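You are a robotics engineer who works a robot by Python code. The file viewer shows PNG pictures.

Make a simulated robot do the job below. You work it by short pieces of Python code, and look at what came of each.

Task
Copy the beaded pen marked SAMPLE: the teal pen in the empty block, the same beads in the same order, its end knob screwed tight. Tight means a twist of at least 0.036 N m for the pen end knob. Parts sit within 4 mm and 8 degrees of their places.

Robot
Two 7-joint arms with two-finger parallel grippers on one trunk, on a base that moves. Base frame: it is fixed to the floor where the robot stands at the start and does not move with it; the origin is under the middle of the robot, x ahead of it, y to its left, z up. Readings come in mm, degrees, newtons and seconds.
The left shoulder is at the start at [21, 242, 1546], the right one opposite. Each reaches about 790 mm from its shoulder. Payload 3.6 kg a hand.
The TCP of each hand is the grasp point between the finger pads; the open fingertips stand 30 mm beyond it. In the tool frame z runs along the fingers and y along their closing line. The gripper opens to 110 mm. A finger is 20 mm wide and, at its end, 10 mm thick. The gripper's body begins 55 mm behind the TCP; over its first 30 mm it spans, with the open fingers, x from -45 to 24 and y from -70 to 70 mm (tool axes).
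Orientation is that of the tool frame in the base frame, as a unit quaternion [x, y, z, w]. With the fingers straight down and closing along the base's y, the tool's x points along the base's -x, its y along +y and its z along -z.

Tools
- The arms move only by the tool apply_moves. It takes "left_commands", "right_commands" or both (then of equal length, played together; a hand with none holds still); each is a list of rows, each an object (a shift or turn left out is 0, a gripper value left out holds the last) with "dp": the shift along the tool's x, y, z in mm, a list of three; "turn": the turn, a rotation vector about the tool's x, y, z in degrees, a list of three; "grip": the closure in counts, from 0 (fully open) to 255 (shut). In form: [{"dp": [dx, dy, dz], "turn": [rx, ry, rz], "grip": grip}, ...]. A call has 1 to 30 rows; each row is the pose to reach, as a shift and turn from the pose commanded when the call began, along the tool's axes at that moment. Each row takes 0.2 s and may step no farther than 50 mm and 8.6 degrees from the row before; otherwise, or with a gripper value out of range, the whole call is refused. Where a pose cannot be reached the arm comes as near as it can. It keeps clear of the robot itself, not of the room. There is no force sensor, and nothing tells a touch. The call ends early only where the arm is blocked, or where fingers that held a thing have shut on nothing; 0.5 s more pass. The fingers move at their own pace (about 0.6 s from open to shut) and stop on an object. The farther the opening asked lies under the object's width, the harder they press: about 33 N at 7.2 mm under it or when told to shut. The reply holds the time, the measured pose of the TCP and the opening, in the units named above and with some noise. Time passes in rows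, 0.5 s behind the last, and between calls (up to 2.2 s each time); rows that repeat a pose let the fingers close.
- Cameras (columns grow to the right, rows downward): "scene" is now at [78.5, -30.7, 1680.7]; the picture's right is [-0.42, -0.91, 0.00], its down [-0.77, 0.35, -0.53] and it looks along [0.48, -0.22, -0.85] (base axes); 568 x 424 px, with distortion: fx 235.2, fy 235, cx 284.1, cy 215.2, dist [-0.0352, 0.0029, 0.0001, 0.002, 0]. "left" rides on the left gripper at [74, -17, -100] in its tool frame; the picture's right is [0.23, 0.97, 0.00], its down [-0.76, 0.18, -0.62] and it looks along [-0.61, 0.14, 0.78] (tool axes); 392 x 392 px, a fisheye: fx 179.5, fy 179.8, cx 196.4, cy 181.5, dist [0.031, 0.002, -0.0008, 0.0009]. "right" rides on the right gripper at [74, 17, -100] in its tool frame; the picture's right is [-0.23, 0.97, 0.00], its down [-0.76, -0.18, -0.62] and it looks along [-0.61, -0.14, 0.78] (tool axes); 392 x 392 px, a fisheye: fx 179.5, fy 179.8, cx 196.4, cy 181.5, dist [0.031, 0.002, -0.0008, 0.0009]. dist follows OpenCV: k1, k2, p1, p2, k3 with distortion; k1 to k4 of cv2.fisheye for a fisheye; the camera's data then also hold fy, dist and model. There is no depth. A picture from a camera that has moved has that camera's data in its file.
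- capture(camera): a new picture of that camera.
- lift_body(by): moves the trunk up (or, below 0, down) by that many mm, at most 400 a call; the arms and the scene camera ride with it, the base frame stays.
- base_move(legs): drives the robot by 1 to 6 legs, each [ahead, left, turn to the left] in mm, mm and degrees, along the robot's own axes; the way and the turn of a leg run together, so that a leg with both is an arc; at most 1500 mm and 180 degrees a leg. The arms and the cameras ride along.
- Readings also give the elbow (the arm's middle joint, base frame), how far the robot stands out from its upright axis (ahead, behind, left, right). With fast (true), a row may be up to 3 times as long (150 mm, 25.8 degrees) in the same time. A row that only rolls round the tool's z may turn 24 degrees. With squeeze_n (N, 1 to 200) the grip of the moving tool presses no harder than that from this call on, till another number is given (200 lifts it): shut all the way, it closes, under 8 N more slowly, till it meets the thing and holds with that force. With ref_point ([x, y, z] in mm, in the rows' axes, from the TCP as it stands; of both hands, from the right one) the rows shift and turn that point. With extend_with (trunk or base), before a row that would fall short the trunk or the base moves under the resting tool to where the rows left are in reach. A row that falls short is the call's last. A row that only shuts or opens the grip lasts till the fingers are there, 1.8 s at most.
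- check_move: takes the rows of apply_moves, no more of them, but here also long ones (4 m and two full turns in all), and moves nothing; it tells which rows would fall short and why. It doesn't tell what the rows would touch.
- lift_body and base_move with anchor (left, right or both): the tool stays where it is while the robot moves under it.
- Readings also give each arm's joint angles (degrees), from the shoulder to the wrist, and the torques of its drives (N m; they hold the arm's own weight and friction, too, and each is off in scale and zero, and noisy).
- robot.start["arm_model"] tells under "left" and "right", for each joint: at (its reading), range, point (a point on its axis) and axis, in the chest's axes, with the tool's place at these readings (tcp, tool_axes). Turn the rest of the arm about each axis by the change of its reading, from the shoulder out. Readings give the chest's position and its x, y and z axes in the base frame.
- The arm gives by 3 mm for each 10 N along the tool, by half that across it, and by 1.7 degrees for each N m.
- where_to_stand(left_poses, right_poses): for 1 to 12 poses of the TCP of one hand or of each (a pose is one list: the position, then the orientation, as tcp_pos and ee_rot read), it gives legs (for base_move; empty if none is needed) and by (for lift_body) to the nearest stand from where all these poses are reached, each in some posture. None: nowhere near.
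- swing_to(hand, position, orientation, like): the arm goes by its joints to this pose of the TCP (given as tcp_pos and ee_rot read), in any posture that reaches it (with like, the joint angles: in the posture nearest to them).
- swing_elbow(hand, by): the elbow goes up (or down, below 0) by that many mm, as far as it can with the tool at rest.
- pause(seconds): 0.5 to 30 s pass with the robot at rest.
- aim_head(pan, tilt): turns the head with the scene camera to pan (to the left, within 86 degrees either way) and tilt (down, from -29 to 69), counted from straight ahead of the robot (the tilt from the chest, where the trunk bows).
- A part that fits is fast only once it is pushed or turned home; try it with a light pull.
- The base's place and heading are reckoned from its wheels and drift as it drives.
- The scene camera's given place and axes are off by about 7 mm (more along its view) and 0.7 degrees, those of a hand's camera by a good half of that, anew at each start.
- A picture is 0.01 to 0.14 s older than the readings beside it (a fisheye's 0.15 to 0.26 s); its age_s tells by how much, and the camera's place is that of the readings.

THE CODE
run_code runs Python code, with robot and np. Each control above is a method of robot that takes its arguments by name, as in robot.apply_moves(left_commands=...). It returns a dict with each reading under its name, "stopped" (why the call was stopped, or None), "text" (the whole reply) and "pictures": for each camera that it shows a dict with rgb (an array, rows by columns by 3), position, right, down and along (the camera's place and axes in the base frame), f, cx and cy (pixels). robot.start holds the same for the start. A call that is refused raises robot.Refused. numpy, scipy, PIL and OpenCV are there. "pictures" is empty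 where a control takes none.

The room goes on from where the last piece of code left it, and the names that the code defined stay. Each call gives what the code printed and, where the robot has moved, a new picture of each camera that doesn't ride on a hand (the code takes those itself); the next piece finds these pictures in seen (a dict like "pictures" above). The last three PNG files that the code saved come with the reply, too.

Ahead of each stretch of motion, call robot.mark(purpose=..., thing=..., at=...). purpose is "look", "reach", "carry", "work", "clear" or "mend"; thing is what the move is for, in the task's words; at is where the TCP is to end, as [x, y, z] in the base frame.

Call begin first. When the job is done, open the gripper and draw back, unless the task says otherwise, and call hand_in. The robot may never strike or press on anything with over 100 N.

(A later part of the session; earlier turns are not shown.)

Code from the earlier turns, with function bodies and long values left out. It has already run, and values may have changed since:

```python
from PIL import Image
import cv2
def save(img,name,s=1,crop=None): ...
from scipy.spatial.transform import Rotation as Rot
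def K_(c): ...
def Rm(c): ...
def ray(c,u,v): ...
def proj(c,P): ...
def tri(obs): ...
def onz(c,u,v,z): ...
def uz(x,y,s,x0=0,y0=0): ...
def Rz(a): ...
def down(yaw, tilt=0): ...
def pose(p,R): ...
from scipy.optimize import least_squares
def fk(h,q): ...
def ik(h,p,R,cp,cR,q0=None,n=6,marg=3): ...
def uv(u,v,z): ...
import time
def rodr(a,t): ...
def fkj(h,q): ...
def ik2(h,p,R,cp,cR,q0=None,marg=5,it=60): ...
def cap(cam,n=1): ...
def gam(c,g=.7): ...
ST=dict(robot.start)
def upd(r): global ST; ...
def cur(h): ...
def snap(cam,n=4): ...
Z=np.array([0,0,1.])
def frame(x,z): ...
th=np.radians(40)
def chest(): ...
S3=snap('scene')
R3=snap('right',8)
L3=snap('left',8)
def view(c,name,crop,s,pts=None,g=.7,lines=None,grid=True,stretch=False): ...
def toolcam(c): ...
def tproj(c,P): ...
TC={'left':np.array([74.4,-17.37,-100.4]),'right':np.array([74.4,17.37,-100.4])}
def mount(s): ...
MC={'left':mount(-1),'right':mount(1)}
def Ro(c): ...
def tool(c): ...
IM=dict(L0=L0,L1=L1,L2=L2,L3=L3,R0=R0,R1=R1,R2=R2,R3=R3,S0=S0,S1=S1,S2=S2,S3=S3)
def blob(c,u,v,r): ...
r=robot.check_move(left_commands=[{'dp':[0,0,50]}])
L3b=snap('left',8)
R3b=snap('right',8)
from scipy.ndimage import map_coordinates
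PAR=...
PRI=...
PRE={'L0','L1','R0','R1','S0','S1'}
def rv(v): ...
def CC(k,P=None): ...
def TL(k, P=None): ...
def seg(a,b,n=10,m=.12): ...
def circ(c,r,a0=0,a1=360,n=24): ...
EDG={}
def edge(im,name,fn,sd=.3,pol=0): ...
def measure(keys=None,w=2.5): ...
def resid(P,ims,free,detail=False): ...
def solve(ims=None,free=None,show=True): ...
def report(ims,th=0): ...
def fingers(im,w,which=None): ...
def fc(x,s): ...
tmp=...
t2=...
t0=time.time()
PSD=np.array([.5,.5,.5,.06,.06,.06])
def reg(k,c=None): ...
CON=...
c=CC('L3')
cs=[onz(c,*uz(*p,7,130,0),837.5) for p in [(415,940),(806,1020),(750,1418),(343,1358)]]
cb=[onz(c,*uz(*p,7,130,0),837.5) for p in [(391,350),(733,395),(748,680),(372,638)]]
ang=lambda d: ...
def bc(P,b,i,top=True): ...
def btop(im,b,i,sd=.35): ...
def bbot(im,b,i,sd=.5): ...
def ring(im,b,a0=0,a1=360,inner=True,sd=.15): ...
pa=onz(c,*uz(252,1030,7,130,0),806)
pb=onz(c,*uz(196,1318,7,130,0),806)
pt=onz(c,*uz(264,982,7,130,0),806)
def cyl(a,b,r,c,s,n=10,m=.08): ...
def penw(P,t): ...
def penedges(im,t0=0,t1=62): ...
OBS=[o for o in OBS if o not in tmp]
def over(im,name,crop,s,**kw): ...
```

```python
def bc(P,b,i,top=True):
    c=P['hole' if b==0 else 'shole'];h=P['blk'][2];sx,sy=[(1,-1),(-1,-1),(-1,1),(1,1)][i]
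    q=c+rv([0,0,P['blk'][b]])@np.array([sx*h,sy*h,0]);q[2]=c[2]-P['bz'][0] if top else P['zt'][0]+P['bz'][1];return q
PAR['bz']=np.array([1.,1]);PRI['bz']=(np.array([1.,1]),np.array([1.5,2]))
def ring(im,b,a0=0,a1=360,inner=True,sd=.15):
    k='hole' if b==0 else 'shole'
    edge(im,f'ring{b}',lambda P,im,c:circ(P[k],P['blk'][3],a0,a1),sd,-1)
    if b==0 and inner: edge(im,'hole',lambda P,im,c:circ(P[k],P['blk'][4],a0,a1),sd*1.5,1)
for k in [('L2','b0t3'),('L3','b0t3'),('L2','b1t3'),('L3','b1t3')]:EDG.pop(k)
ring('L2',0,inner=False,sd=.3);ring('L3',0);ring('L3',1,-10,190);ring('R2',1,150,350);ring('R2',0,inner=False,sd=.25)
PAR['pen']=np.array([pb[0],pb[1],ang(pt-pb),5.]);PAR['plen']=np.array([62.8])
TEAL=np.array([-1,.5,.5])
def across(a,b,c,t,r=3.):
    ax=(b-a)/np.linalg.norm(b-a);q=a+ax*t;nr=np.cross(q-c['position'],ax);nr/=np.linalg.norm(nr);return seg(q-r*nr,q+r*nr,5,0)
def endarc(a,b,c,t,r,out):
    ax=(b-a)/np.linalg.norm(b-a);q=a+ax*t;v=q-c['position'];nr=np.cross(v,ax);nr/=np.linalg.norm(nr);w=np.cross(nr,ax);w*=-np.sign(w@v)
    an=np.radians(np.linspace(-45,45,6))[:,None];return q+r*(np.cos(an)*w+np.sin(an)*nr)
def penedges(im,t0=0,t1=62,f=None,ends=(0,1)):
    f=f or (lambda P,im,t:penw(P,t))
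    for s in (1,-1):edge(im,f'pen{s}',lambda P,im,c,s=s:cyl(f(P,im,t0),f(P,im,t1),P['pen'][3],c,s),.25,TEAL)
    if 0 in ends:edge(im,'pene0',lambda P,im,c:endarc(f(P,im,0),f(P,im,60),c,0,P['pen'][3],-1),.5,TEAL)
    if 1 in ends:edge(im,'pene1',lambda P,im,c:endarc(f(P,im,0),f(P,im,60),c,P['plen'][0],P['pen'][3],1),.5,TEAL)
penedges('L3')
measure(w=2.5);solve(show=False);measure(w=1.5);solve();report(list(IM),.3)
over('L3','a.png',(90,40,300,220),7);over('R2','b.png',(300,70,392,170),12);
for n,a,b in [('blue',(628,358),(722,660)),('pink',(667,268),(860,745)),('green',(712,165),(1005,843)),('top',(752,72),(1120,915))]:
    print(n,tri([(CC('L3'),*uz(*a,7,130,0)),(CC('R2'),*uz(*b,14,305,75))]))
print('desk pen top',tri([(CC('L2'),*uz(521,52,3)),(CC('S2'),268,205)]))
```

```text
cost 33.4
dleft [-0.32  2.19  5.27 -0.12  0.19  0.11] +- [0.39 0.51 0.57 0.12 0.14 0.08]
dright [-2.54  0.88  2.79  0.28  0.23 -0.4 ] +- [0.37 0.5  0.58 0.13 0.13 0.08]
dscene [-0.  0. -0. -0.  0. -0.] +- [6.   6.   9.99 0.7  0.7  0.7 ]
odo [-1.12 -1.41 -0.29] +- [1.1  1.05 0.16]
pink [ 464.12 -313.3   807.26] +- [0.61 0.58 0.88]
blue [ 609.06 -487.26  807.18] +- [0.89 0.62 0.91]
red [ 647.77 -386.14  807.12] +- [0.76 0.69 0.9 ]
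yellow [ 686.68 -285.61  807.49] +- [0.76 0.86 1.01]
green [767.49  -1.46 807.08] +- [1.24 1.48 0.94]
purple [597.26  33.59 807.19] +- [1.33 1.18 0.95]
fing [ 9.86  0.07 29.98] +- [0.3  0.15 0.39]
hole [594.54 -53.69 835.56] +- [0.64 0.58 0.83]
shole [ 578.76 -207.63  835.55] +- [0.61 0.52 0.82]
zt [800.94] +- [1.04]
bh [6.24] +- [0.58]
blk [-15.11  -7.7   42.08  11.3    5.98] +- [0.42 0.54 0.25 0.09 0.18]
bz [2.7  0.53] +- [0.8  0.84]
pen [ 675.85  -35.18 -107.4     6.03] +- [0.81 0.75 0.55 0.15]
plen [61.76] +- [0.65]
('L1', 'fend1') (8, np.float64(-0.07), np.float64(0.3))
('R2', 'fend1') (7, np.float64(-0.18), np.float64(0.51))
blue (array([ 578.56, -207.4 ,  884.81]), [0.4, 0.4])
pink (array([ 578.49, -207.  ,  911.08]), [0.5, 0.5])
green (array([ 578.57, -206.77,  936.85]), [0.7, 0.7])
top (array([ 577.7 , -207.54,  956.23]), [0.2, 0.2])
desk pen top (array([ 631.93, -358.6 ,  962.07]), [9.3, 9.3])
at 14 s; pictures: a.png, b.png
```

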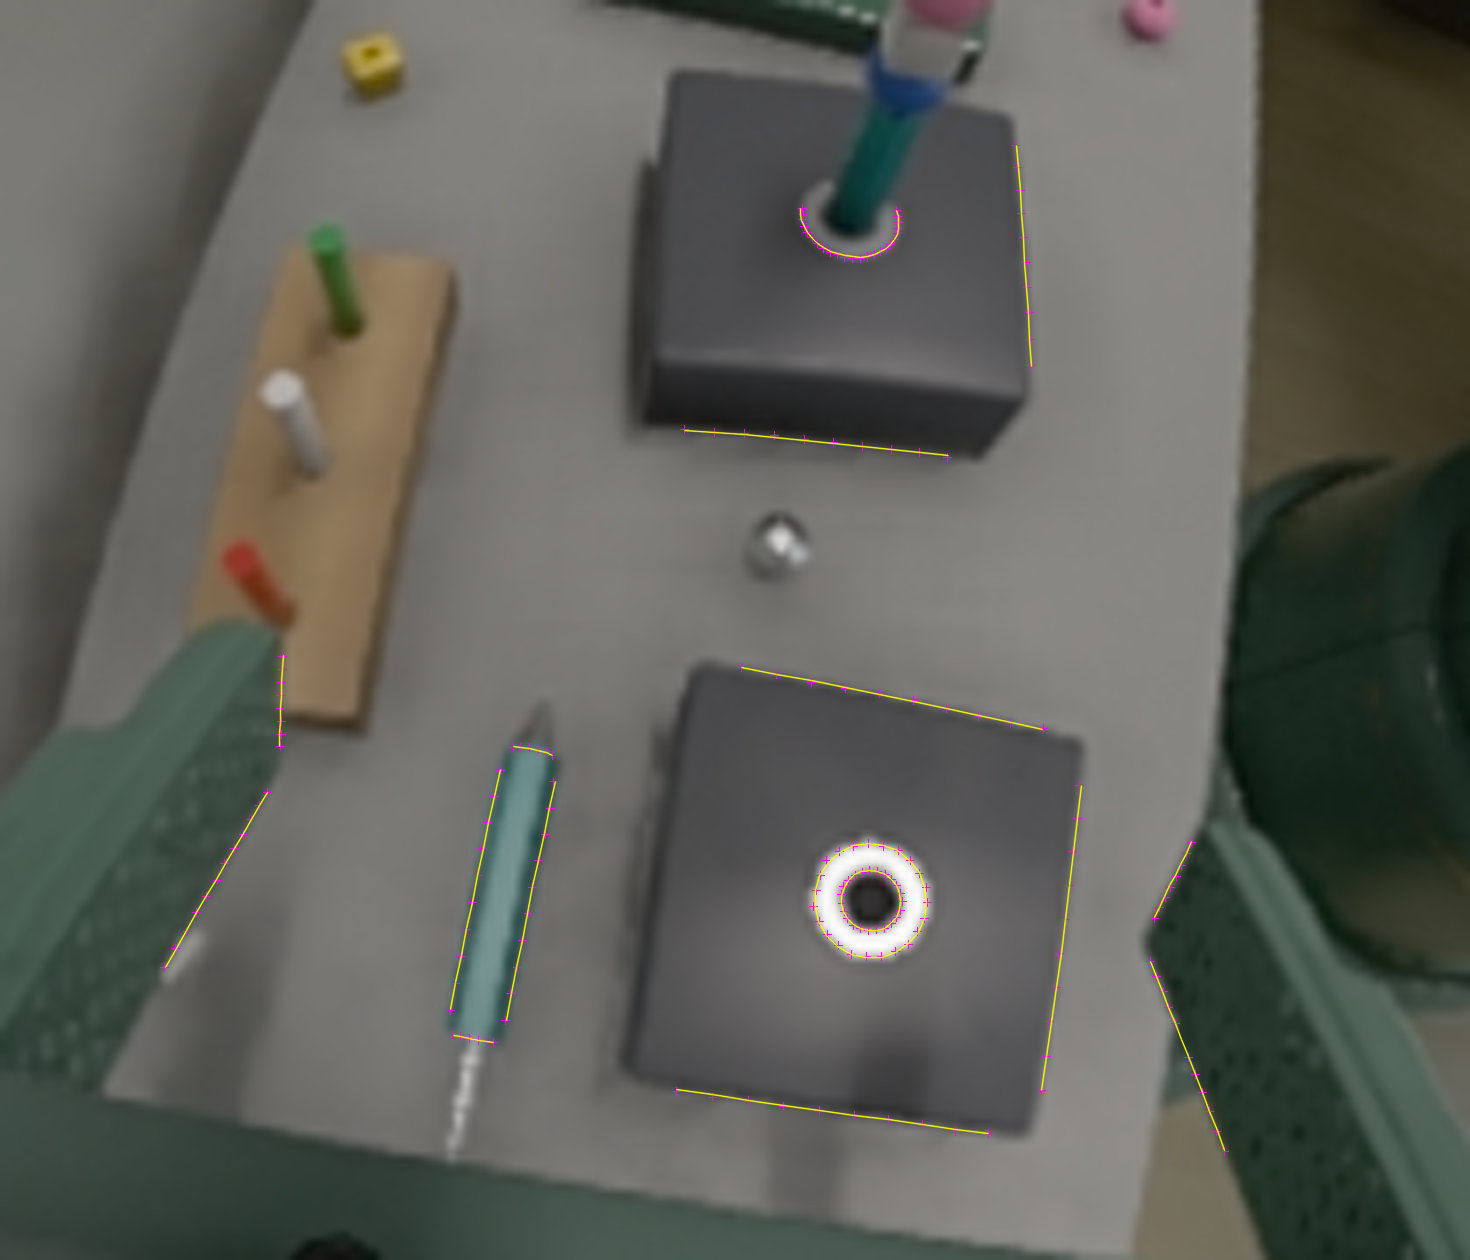

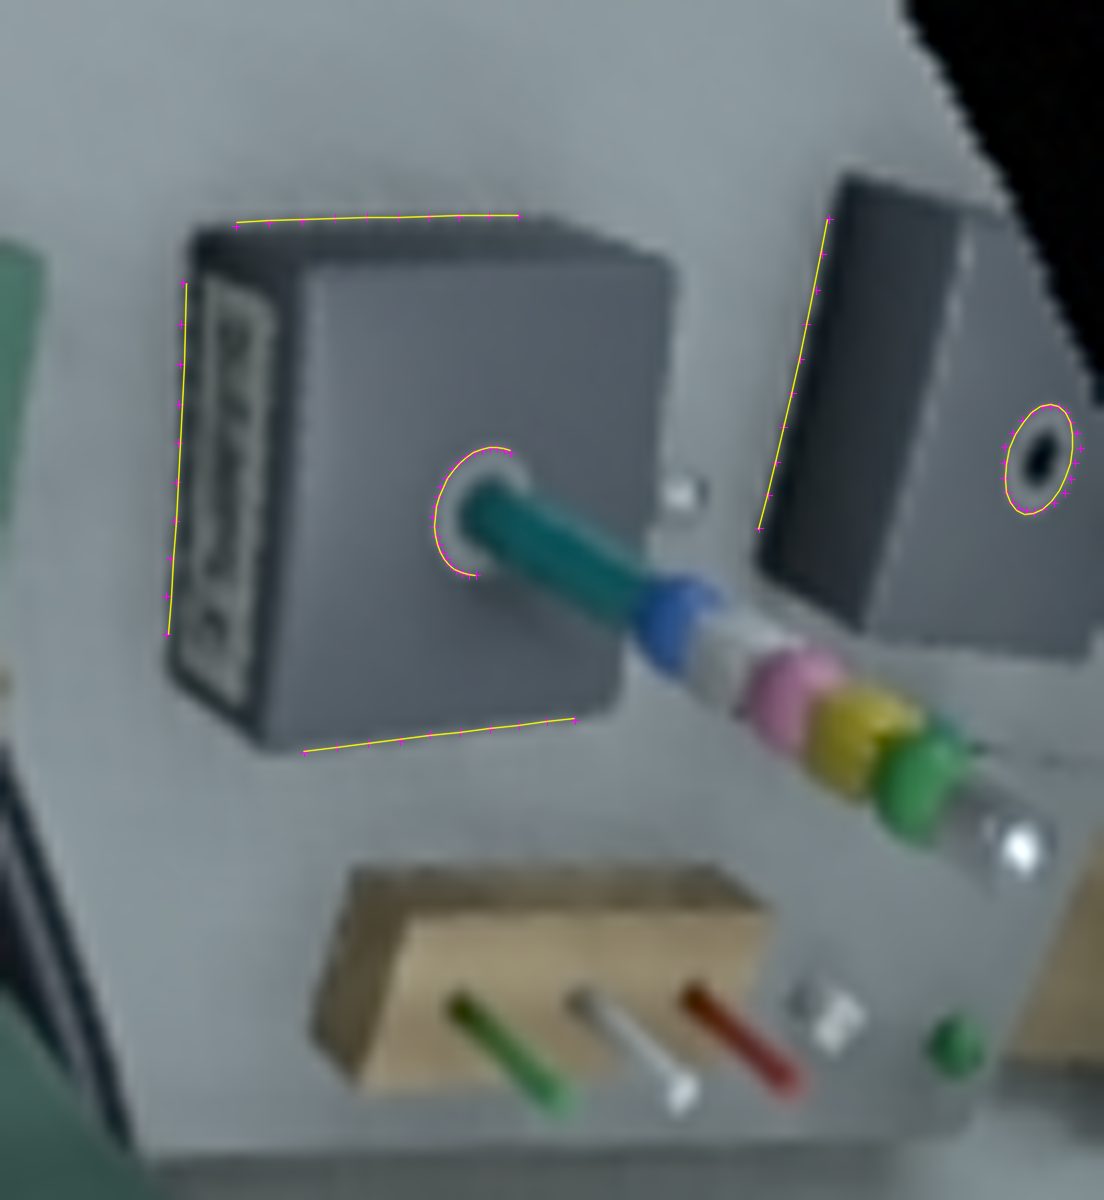

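```python
from scipy.spatial.transform import Slerp
CMD={'left':[TL('L3')[0],Rot.from_matrix(TL('L3')[1])],'right':[TL('R3')[0],Rot.from_matrix(TL('R3')[1])]}
LOG=[]
def G(w): return int(round(255*(1-w/110)))
def path(h,p1,R1=None,via=(),n=None,step=38,astep=7.5,rspan=(0,1),ease=True,start=None):
    """smooth path (B-spline on the via points) from the commanded pose"""
    from scipy.interpolate import BSpline
    p0,R0_=start or CMD[h];R1=R0_ if R1 is None else R1
    C=np.array([p0,*via,p1],float);k=min(2,len(C)-1);kn=np.r_[[0]*k,np.linspace(0,1,len(C)-k+1),[1]*k]
    Q=BSpline(kn,C,k)(np.linspace(0,1,400));s=np.r_[0,np.cumsum(np.linalg.norm(np.diff(Q,axis=0),axis=1))];L=s[-1];s=s/L if L>1e-6 else np.linspace(0,1,400)
    sl=Slerp([0,1],Rot.concatenate([R0_,R1]))
    for m in range(n or 1,61):
        t=np.linspace(0,1,m+1);e=.45*t+.55*(3*t**2-2*t**3) if ease else t
        Ps=np.stack([np.interp(e,s,Q[:,j]) for j in range(3)],1);Rs=sl(np.clip((e-rspan[0])/(rspan[1]-rspan[0]),0,1))
        if np.linalg.norm(np.diff(Ps,axis=0),axis=1).max()<=step and np.degrees((Rs[1:]*Rs[:-1].inv()).magnitude()).max()<=astep:break
    return [[Ps[i],Rs[i],None] for i in range(1,m+1)]
def rows(h,W):
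    p0,R=CMD[h];o=[]
    for p,Q,g in W:
        d={'dp':[float(x) for x in R.inv().apply(p-p0)],'turn':[float(x) for x in (R.inv()*Q).as_rotvec(degrees=True)]}
        if g is not None:d['grip']=int(g)
        o.append(d)
    return o
def pad(W):
    n=max(len(w) for w in W.values())
    return {h:w+[[w[-1][0],w[-1][1],None]]*(n-len(w)) for h,w in W.items()}
def chk(**W):
    W=pad(W);t=robot.check_move(**{h+'_commands':rows(h,w) for h,w in W.items()})['text'];print({h:len(w) for h,w in W.items()},t);return t.startswith('every row')
def go(left=None,right=None,**kw):
    W=pad({h:w for h,w in (('left',left),('right',right)) if w})
    assert chk(**W)
    r=upd(robot.apply_moves(**{h+'_commands':rows(h,w) for h,w in W.items()},**kw))
    for h,w in W.items():CMD[h]=[np.array(w[-1][0]),w[-1][1]]
    LOG.append((dict(ST),{h:list(CMD[h]) for h in CMD}))
    for h in W:state(h)
    return r
def state(h):
    p,R=cur(h);print('t',ST['t'],h,'cmd',CMD[h][0],'err',p-CMD[h][0],(R*CMD[h][1].inv()).as_rotvec(degrees=True),'w',ST[h+'_grip_width'],'\n  q',ST[h+'_joint angles'],'tq',ST[h+'_joint torques'],'elbow',ST[h+'_elbow'],'chest',ST['chest position'])
def mark(p,t,at): robot.mark(purpose=p,thing=t,at=[float(x) for x in at])
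def shot(k,n=6):
    reg(k,snap({'L':'left','R':'right','S':'scene'}[k[0]],n));c=IM[k]
    if k[0]!='S':
        h=c['cam'];c['cmd']=list(CMD[h]);p,R=tool(c);print(k,'cam-derived err',p-CMD[h][0],(Rot.from_matrix(R)*CMD[h][1].inv()).as_rotvec(degrees=True))
def pengrasp():
    a=penw(PAR,1)-penw(PAR,0);R=frame(a*np.cos(th)+Z*np.sin(th),a*np.sin(th)-Z*np.cos(th));p=penw(PAR,1.4);p[2]=PAR['zt'][0]+30.3;return p,R
pg,Rg=pengrasp();mark('reach','teal pen',pg)
W=path('left',pg+[0,0,24],Rg,via=[pg+[0,0,70]],step=28);W[0][2]=G(28)
r=go(left=W);print(r['pictures'].keys())
shot('L4');view(CC('L4'),'a.png',(0,0,392,392),3,pts=proj(CC('L4'),[penw(PAR,0),penw(PAR,62),PAR['hole'],PAR['yellow'],PAR['shole']]));
```

```text
{'left': 5} every row is in reach
t 15.7 left cmd [675.43 -36.52 855.24] err [-2.63  1.22  0.46] [-0.22  0.3  -0.19] w 28.2 
  q [43.3, 33.1, -55.5, 67.6, 116.4, -81.4, 117.3] tq [13.45, 3.23, 4.7, 4.76, 0.51, 0.47, -0.03] elbow [469.7, 215.5, 1085.0] chest [210.1, -141.6, 1288.7]
dict_keys([])
L4 cam-derived err [-2.51 -0.18 -0.14] [-0.09  0.39 -0.  ]
at 16 s; pictures: scene, a.png
```

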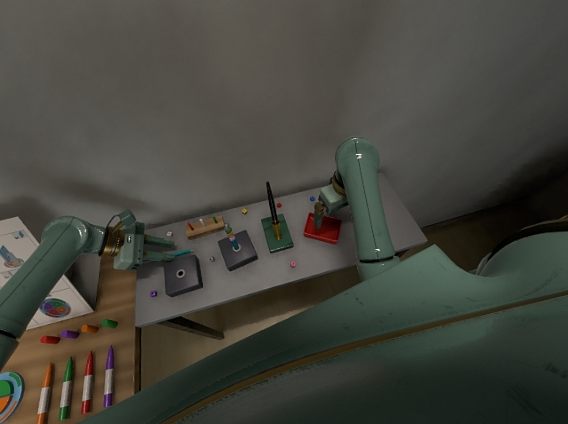

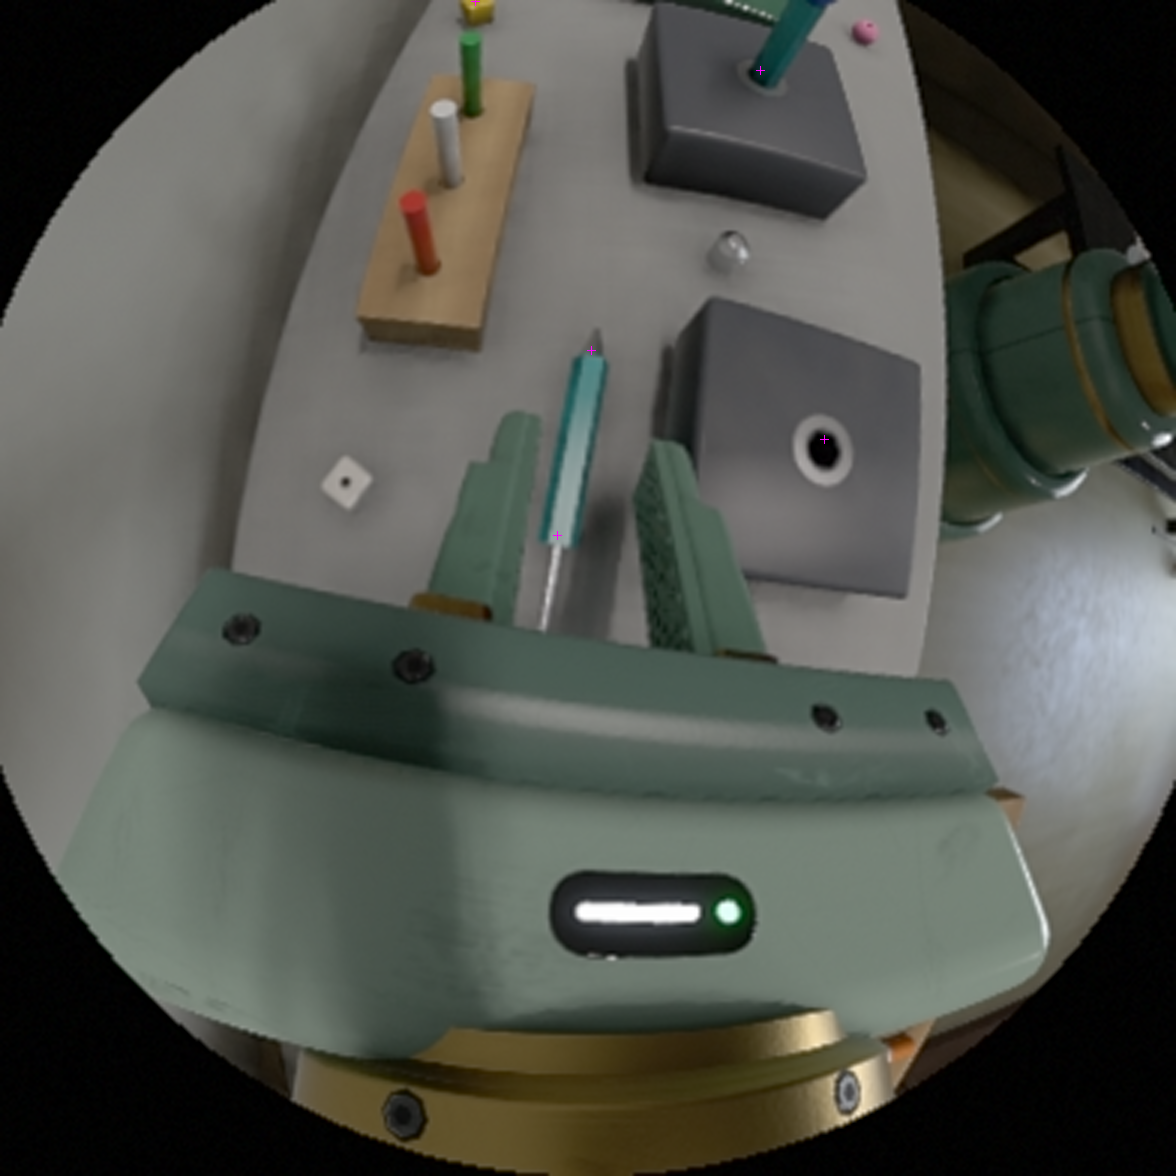

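```python
old=IM['L4'];shot('L4');print(old['position'],IM['L4']['position'],blob(old,288,10.3,4.5),blob(IM['L4'],288,10.3,4.5),proj(CC('L4'),PAR['pink']))
view(CC('L4'),'a.png',(90,0,320,220),6,pts=proj(CC('L4'),[penw(PAR,0),penw(PAR,62),PAR['hole'],PAR['yellow'],PAR['shole'],PAR['pink']]));
```

```text
L4 cam-derived err [-2.51 -0.18 -0.14] [-0.09  0.39 -0.  ]
[692.6 -34.5 979.7] [692.6 -34.5 979.7] (np.float64(288.39412554583157), np.float64(9.819702927961773), np.float32(4.196329)) (np.float64(288.40919942368504), np.float64(9.812655488617251), np.float32(4.153711)) [287.37   8.61]
at 16 s; pictures: a.png
```

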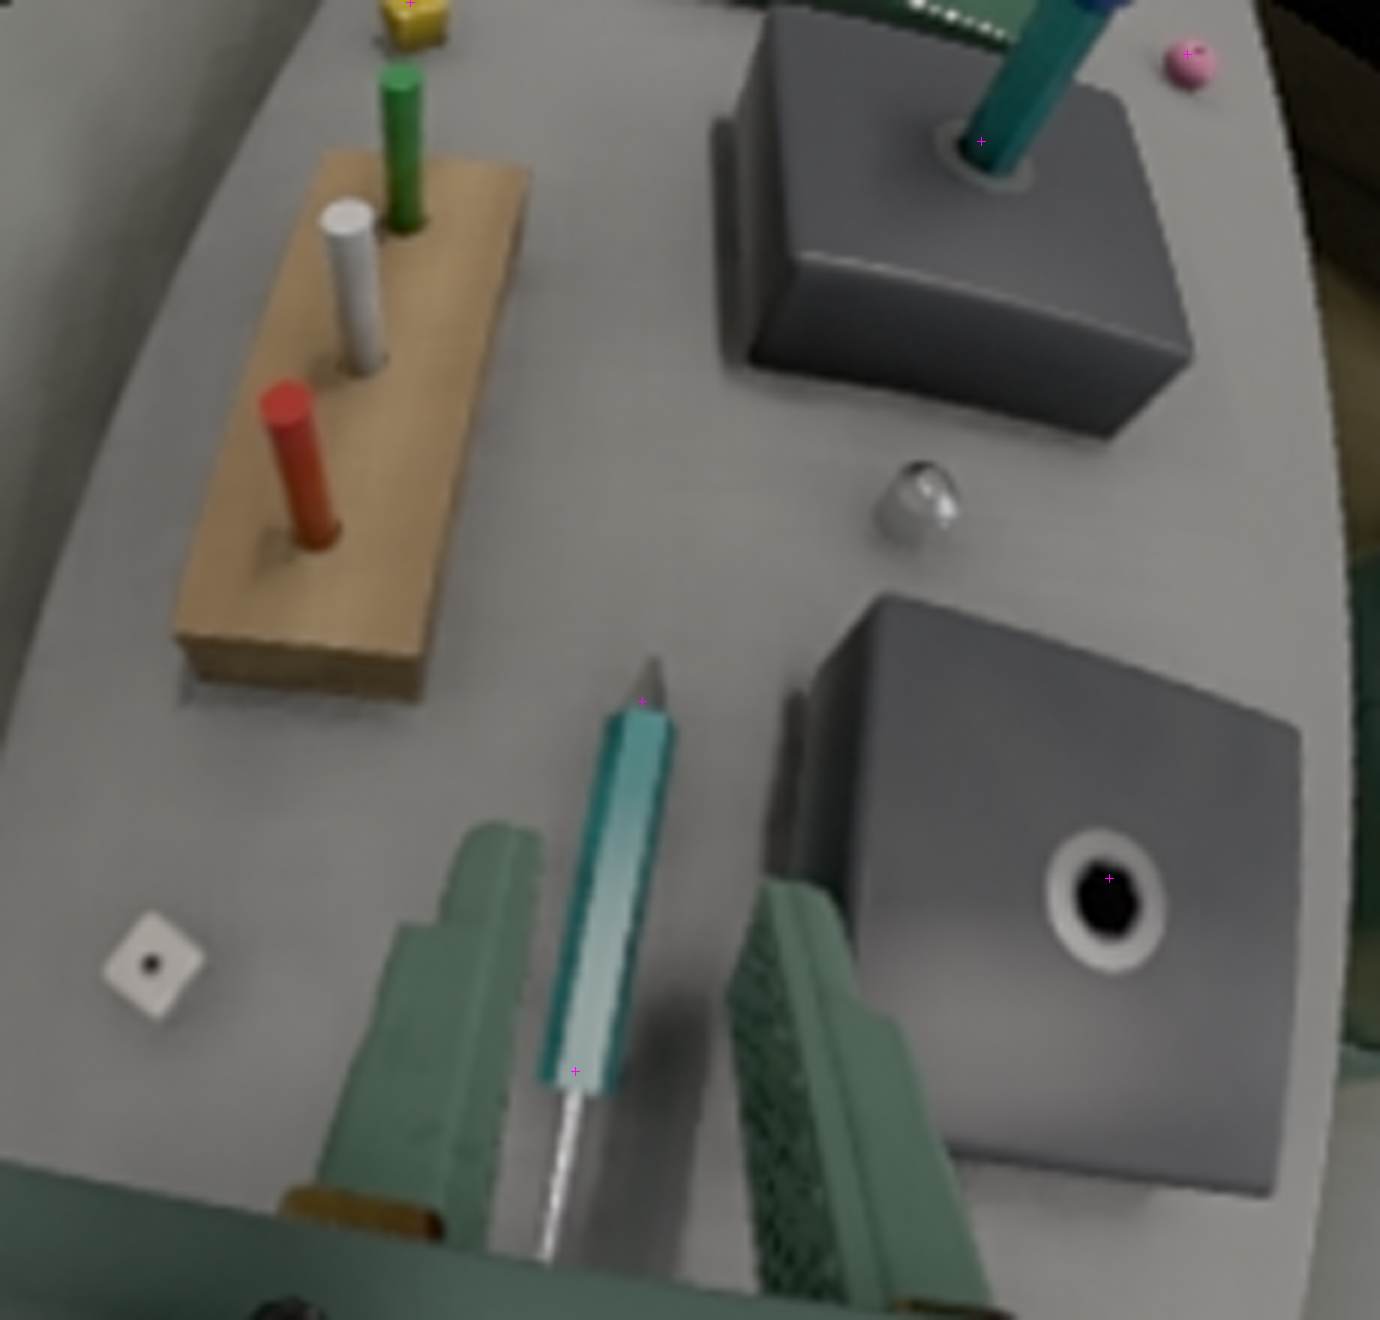

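```python
shot('L4',16)
def ortho(c,ctr,ex,ey,half,s=20,g=.7,name=None,stretch=True,marks=None):
    hx,hy=(half,half) if np.isscalar(half) else half
    xs=(np.arange(int(2*hx*s))+.5)/s-hx;ys=hy-(np.arange(int(2*hy*s))+.5)/s;X,Y=np.meshgrid(xs,ys)
    P=np.array(ctr)+X[...,None]*np.array(ex)+Y[...,None]*np.array(ey);q=proj(c,P.reshape(-1,3)).reshape(*X.shape,2).astype(np.float32)
    a=cv2.remap((255*(np.clip(c['rgbf'],0,255)/255)**g).astype(np.float32),q[...,0],q[...,1],cv2.INTER_LANCZOS4)
    if stretch:lo,hi=np.percentile(a,[.2,99.8]);a=(a-lo)/(hi-lo)*255
    a=np.clip(a,0,255).astype(np.uint8)
    for m in marks or []:cv2.drawMarker(a,(int((m[0]+hx)*s),int((hy-m[1])*s)),(255,0,255),cv2.MARKER_CROSS,11,1)
    if name:Image.fromarray(a).save(name)
    return a
EX=np.array([1.,0,0]);EY=np.array([0,1.,0])
c=CC('L4');h4=onz(c,*uz(1107,899,6,90,0),835.5)
A=[ortho(c,h4,EX,EY,14,g=.5),ortho(CC('L3'),PAR['hole'],EX,EY,14,g=.5)]
Image.fromarray(np.hstack(A)).save('a.png')
view(c,'b.png',(260,135,290,165),30,g=.4,stretch=True);view(c,'c.png',(235,0,285,40),22,g=.6,stretch=True);
```

```text
L4 cam-derived err [-2.51 -0.18 -0.14] [-0.09  0.39 -0.  ]
at 16 s; pictures: a.png, b.png, c.png
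```

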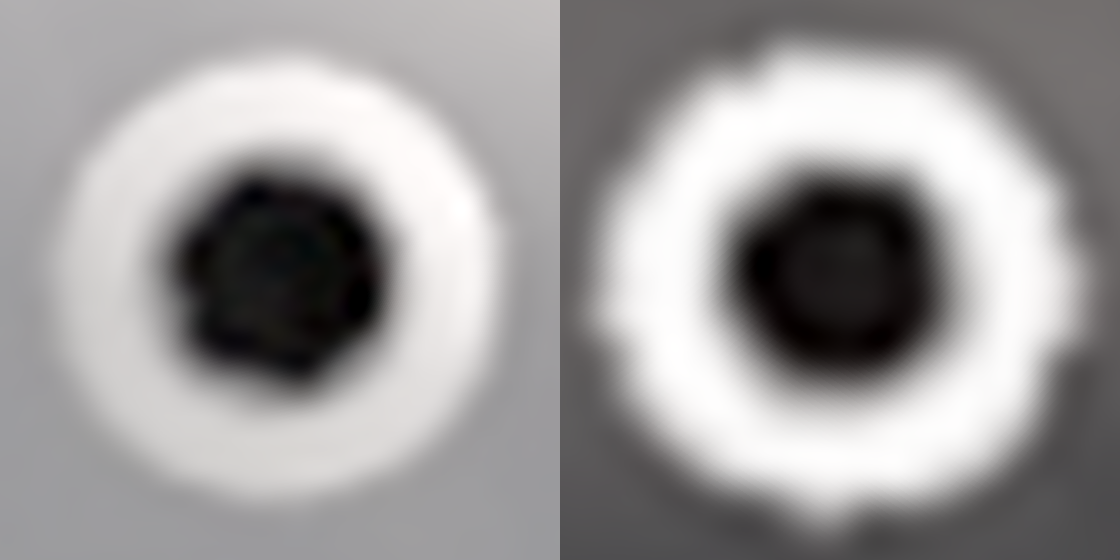

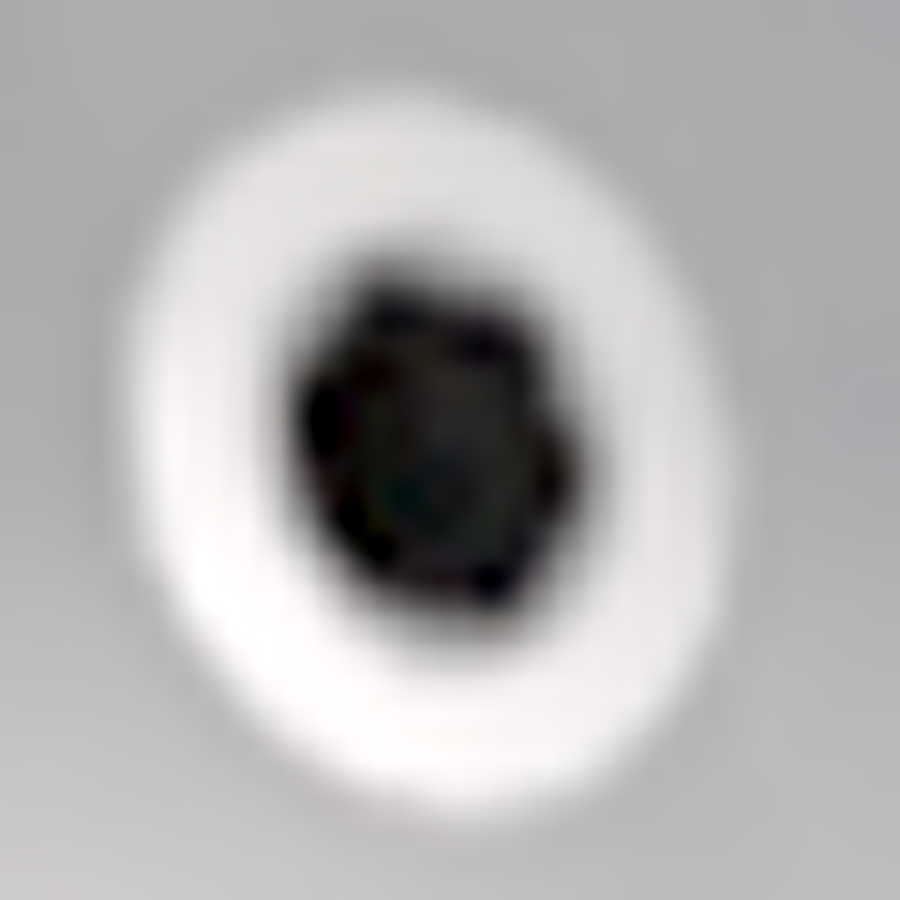

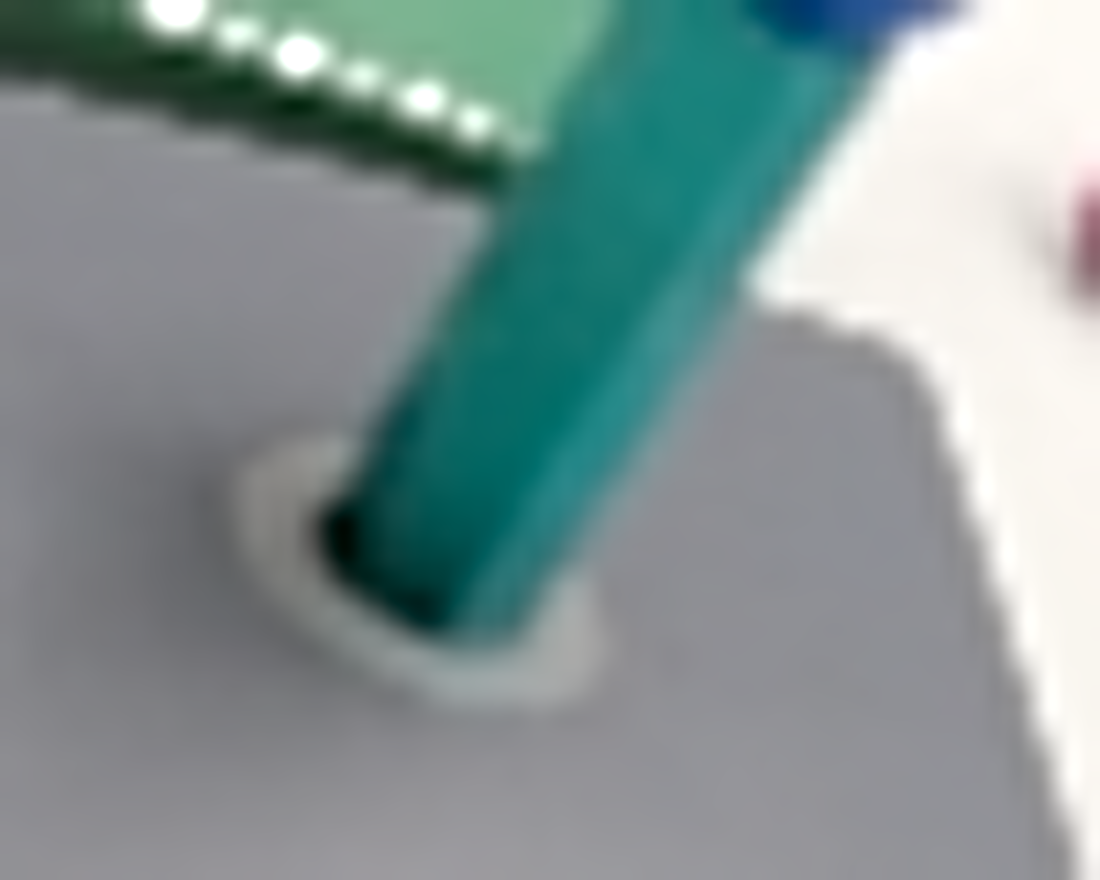

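```python
PSD[:]=[1.2,1.2,1.2,.15,.15,.15]
def addblob(im,k,r=None,sd=.3,uv0=None):
    c=CC(im);p=proj(c,PAR[k][:3]) if uv0 is None else uv0;r=r or 7.3*180/np.linalg.norm(PAR[k][:3]-c['position']);u,v,rr=blob(c,*p,r);OBS.append((im,k,u,v,sd));print(im,k,'blob off',np.array([u,v])-p)
addblob('L4','pink')
OBS+=[('L4','hole',*uz(1107,899,6,90,0),.5)]
PAR['wh']=np.array([740,-55,813.5]);OBS+=[('L4','wh',*uz(151,964,6,90,0),.25),('L2','wh',*uz(394,533,3),.4)]
PAR['pr']=np.array([700,-135,860.]);PAR['pw']=np.array([690,-165,860.]);PAR['pg']=np.array([680,-200,860.])
solve(show=False)
for i in (0,1,2):btop('L4',0,i)
btop('L4',1,1);bbot('L4',1,2);ring('L4',0);ring('L4',1,-10,190,sd=.25);penedges('L4')
EDG[('L4','b0t2')]['fn']=lambda P,im,c:seg(bc(P,0,2),bc(P,0,3),10)[:7]
PAR['w4']=np.array([28.1]);PRI['w4']=(np.array([28.1]),np.array([.2]));fingers('L4','w4',[('end',1),('far',1),('far',-1)])
def penw(P,t):
    x,y,a,r=P['pen'];return np.array([x+t*np.cos(np.radians(a)),y+t*np.sin(np.radians(a)),P['zt'][0]+5.0])
measure(['L4'],2.5);solve(show=False);measure(w=1.5);solve(show=2);report(list(IM),.3)
e=EDG[('L4','hole')];e['fn']=lambda P,im,c:circ(P['hole'],P['blk'][4],0,355,72);measure([('L4','hole')],1.5)
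q=np.array([onz(CC('L4'),*p,PAR['hole'][2]) for p in e['obs']])-PAR['hole'];rr=np.hypot(q[:,0],q[:,1]);aa=np.arctan2(q[:,1],q[:,0])
print(rr.mean(),[(k,round(2*abs(((rr-rr.mean())*np.exp(1j*k*aa)).mean()),3)) for k in range(2,10)])
over('L4','a.png',(90,0,320,220),6);
```

```text
L4 pink blob off [1.02 1.19]
cost 57.0
dleft [-1.42  1.79  5.16 -0.3   0.53  0.01] +- [0.38 0.52 0.55 0.15 0.14 0.09]
dright [-2.43  0.71  2.52  0.2   0.19 -0.37] +- [0.47 0.58 0.55 0.18 0.16 0.09]
dscene [-0.  0.  0.  0.  0. -0.] +- [6.   6.   9.99 0.7  0.7  0.7 ]
odo [-2.49 -1.11 -0.2 ] +- [1.53 1.61 0.2 ]
pink [ 463.74 -313.15  806.12] +- [0.87 0.87 1.14]
blue [ 609.54 -487.67  805.9 ] +- [1.16 1.01 1.17]
red [ 648.28 -385.82  805.76] +- [0.98 0.97 1.17]
yellow [ 687.17 -284.78  806.15] +- [0.93 1.03 1.25]
green [768.33   0.18 805.73] +- [1.45 1.68 1.21]
purple [597.24  35.03 805.97] +- [1.52 1.44 1.21]
fing [ 9.85  0.15 29.98] +- [0.31 0.14 0.39]
hole [594.54 -52.51 834.19] +- [0.78 0.87 1.03]
shole [ 578.87 -207.    834.18] +- [0.77 0.78 1.03]
zt [799.6] +- [1.24]
bh [6.3] +- [0.56]
blk [-15.06  -7.65  42.32  11.16   6.21] +- [0.32 0.46 0.2  0.07 0.11]
bz [2.08 0.46] +- [0.34 0.77]
pen [ 676.27  -33.59 -107.23    6.16] +- [0.85 0.95 0.33 0.09]
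plen [62.12] +- [0.46]
wh [737.96 -60.05 817.46] +- [2.28 1.52 7.8 ]
pr [ 700. -135.  860.] +- [300. 300. 300.]
pw [ 690. -165.  860.] +- [300. 300. 300.]
pg [ 680. -200.  860.] +- [300. 300. 300.]
w4 [28.17] +- [0.18]
nL0 [-0.29  0.12 -0.01 -0.06 -0.02 -0.02] +- [1.11 1.14 1.14 0.13 0.13 0.13]
nL1 [ 0.3   0.02  0.16 -0.06  0.04 -0.11] +- [1.14 1.15 1.11 0.13 0.13 0.14]
nL2 [-0.63  0.62  0.95  0.03  0.01 -0.08] +- [0.93 1.06 0.96 0.12 0.12 0.11]
nL3 [ 2.3   0.06  0.3  -0.07 -0.08  0.02] +- [0.9  0.86 0.78 0.12 0.14 0.09]
nR0 [ 0.97 -0.24 -0.17  0.09  0.04 -0.01] +- [1.05 1.06 1.02 0.12 0.12 0.12]
nR1 [-0.44 -0.26 -1.28 -0.01  0.07  0.01] +- [0.99 1.02 1.03 0.12 0.13 0.12]
nR2 [-1.68  0.17 -1.29  0.01  0.09  0.1 ] +- [1.05 0.93 0.89 0.11 0.13 0.12]
nR3 [ 0.17 -0.32 -1.39 -0.03  0.07  0.06] +- [0.9  0.93 0.83 0.14 0.14 0.13]
nL4 [-0.26 -0.98  0.67 -0.03 -0.14  0.02] +- [0.84 0.91 0.76 0.12 0.15 0.1 ]
('L2', 'ring0') (24, np.float64(-0.32), np.float64(0.21))
('L1', 'fend1') (8, np.float64(-0.23), np.float64(0.25))
('R2', 'fend1') (7, np.float64(-0.2), np.float64(0.47))
('L4', 'fend1') (8, np.float64(0.36), np.float64(0.13))
('L4', 'ffar1') (12, np.float64(0.31), np.float64(0.18))
('L4', 'ffar-1') (12, np.float64(0.56), np.float64(0.33))
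6.306793340835571 [(2, np.float64(0.045)), (3, np.float64(0.025)), (4, np.float64(0.037)), (5, np.float64(0.071)), (6, np.float64(0.091)), (7, np.float64(0.065)), (8, np.float64(0.004)), (9, np.float64(0.019))]
at 16 s; pictures: a.png
```

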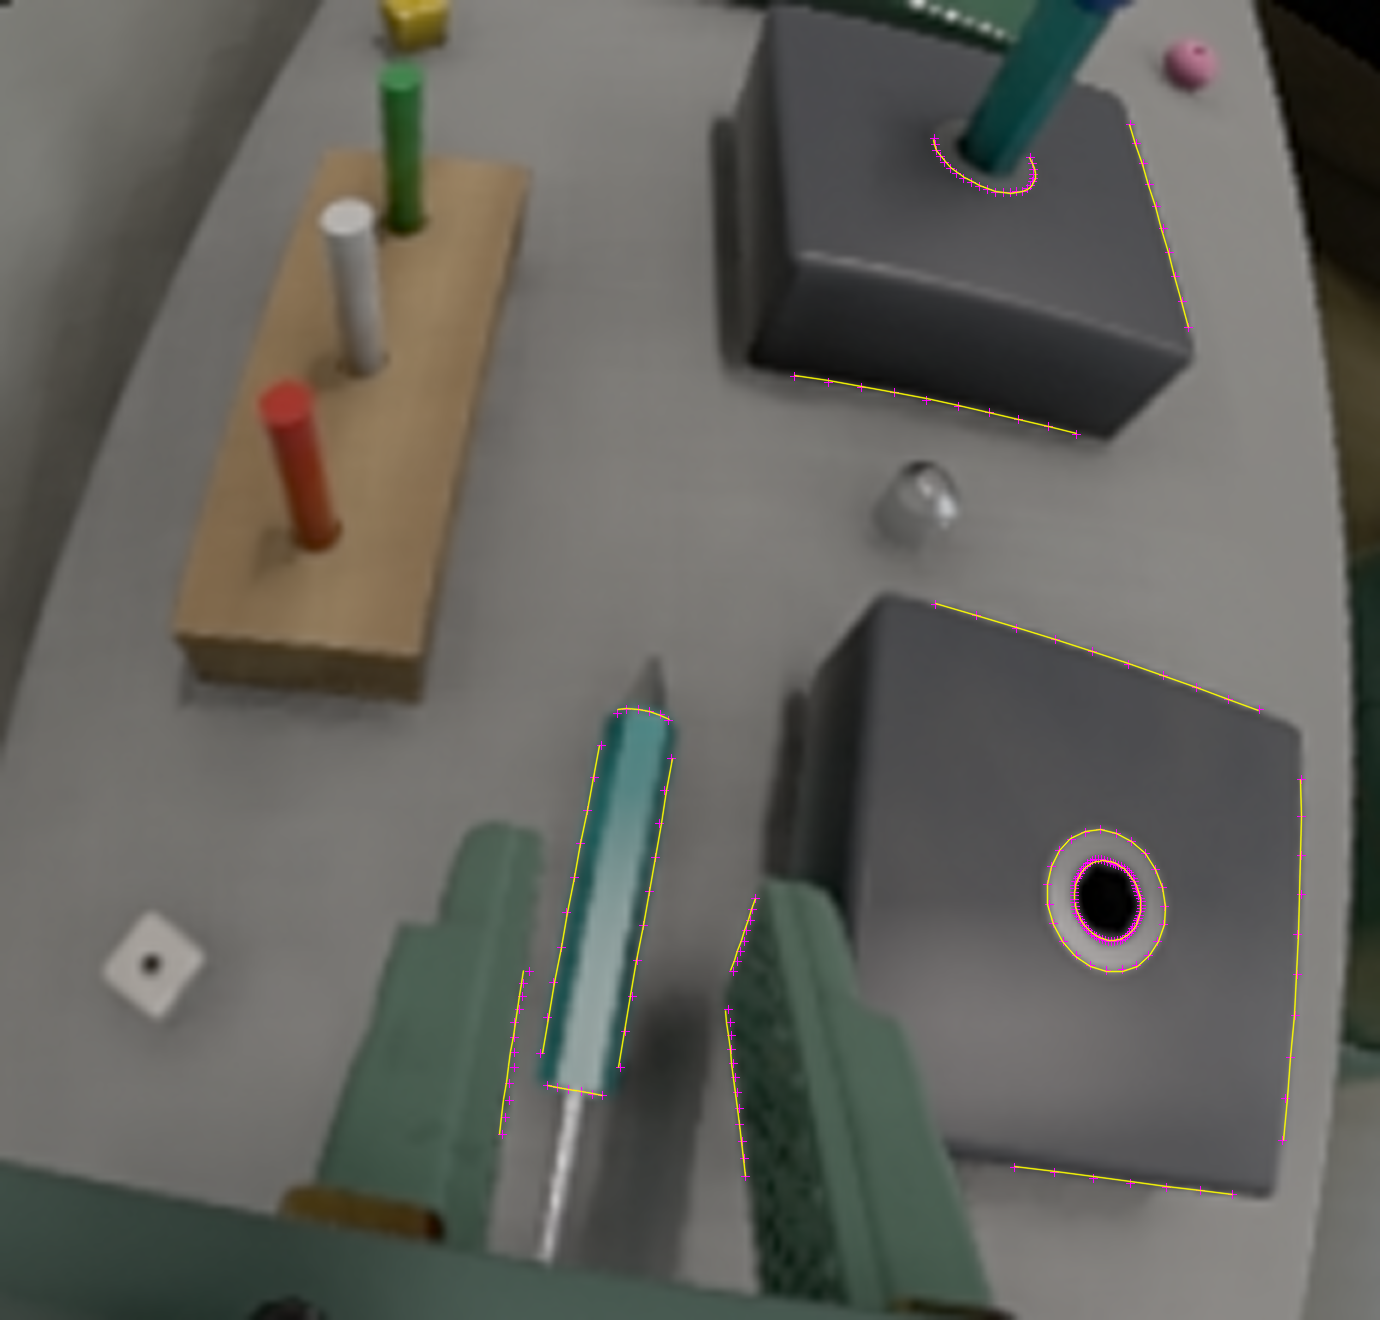

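```python
for k in ('pr','pw','pg'):PAR.pop(k)
CON.append(lambda P:np.array([(P['wh'][2]-P['zt'][0]-13)/.6]))
PRI['fing']=(np.array([9.9,0.2,29.9]),np.array([.3,.5,.4]))
def fingers(im,w,which=None):
    for s in (1,-1):
        def mk(kind,s=s):
            def fn(P,im,c):
                a,dy,z=P['fing'];y=s*((w if not isinstance(w,str) else P[w][0])/2+dy);p,R=TL(im,P)
                L={'end':seg([a,y,z],[-a,y,z],8,.2),'far':seg([-a,y,z],[-a,y,-12],12,.1),'near':seg([a,y,z],[a,y,-12],12,.12)}[kind]
                return p+L@R.T
            return fn
        for kind in ('end','far','near'):
            if (which is None and kind!='near') or (which and (kind,s) in which): edge(im,f'f{kind}{s}',mk(kind),.3)
EDG.pop(('L4','ffar-1'));fingers('L4','w4',[('near',-1)]);ring('L4',0)
measure(['L4'],2);solve();report(list(IM),.3)
pg,Rg=pengrasp();p,R=TL('L4');print(p,CMD['left'][0],pg,pg-p,(Rg*Rot.from_matrix(R).inv()).as_rotvec(degrees=True))
over('L4','a.png',(150,120,250,220),12);
```

```text
cost 43.8
dleft [-0.76  2.11  3.46 -0.26  0.34  0.06] +- [0.33 0.52 0.6  0.14 0.12 0.09]
dright [-2.23  0.89  0.89  0.18  0.1  -0.35] +- [0.46 0.57 0.6  0.18 0.16 0.09]
dscene [ 0.  0. -0. -0. -0. -0.] +- [6.   6.   9.99 0.7  0.7  0.7 ]
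odo [-1.51 -0.46 -0.21] +- [1.49 1.59 0.2 ]
pink [ 463.58 -312.88  807.7 ] +- [0.85 0.87 1.14]
blue [ 609.14 -487.57  807.56] +- [1.14 1.01 1.17]
red [ 648.01 -385.87  807.43] +- [0.96 0.95 1.17]
yellow [ 687.05 -284.97  807.8 ] +- [0.92 1.02 1.25]
green [768.    -0.69 807.45] +- [1.42 1.6  1.2 ]
purple [596.92  34.42 807.64] +- [1.5  1.41 1.21]
fing [ 9.87  0.73 29.91] +- [0.29 0.17 0.39]
hole [594.58 -52.35 835.72] +- [0.76 0.87 1.04]
shole [ 578.73 -206.87  835.71] +- [0.76 0.78 1.03]
zt [801.29] +- [1.23]
bh [6.27] +- [0.55]
blk [-15.15  -7.71  42.31  11.15   6.22] +- [0.32 0.46 0.2  0.07 0.11]
bz [2.17 0.28] +- [0.34 0.75]
pen [ 676.36  -33.53 -107.29    6.15] +- [0.83 0.94 0.33 0.09]
plen [62.11] +- [0.46]
wh [739.4  -60.81 814.32] +- [0.99 0.94 1.37]
w4 [28.1] +- [0.19]
('L2', 'ring0') (24, np.float64(-0.32), np.float64(0.2))
('R2', 'fend1') (7, np.float64(-0.19), np.float64(0.47))
('L4', 'fnear-1') (12, np.float64(0.15), np.float64(0.44))
[672.85 -37.88 855.65] [675.43 -36.52 855.24] [675.94 -34.87 831.59] [  3.09   3.01 -24.06] [ 0.12 -0.29  0.09]
at 16 s; pictures: a.png
```

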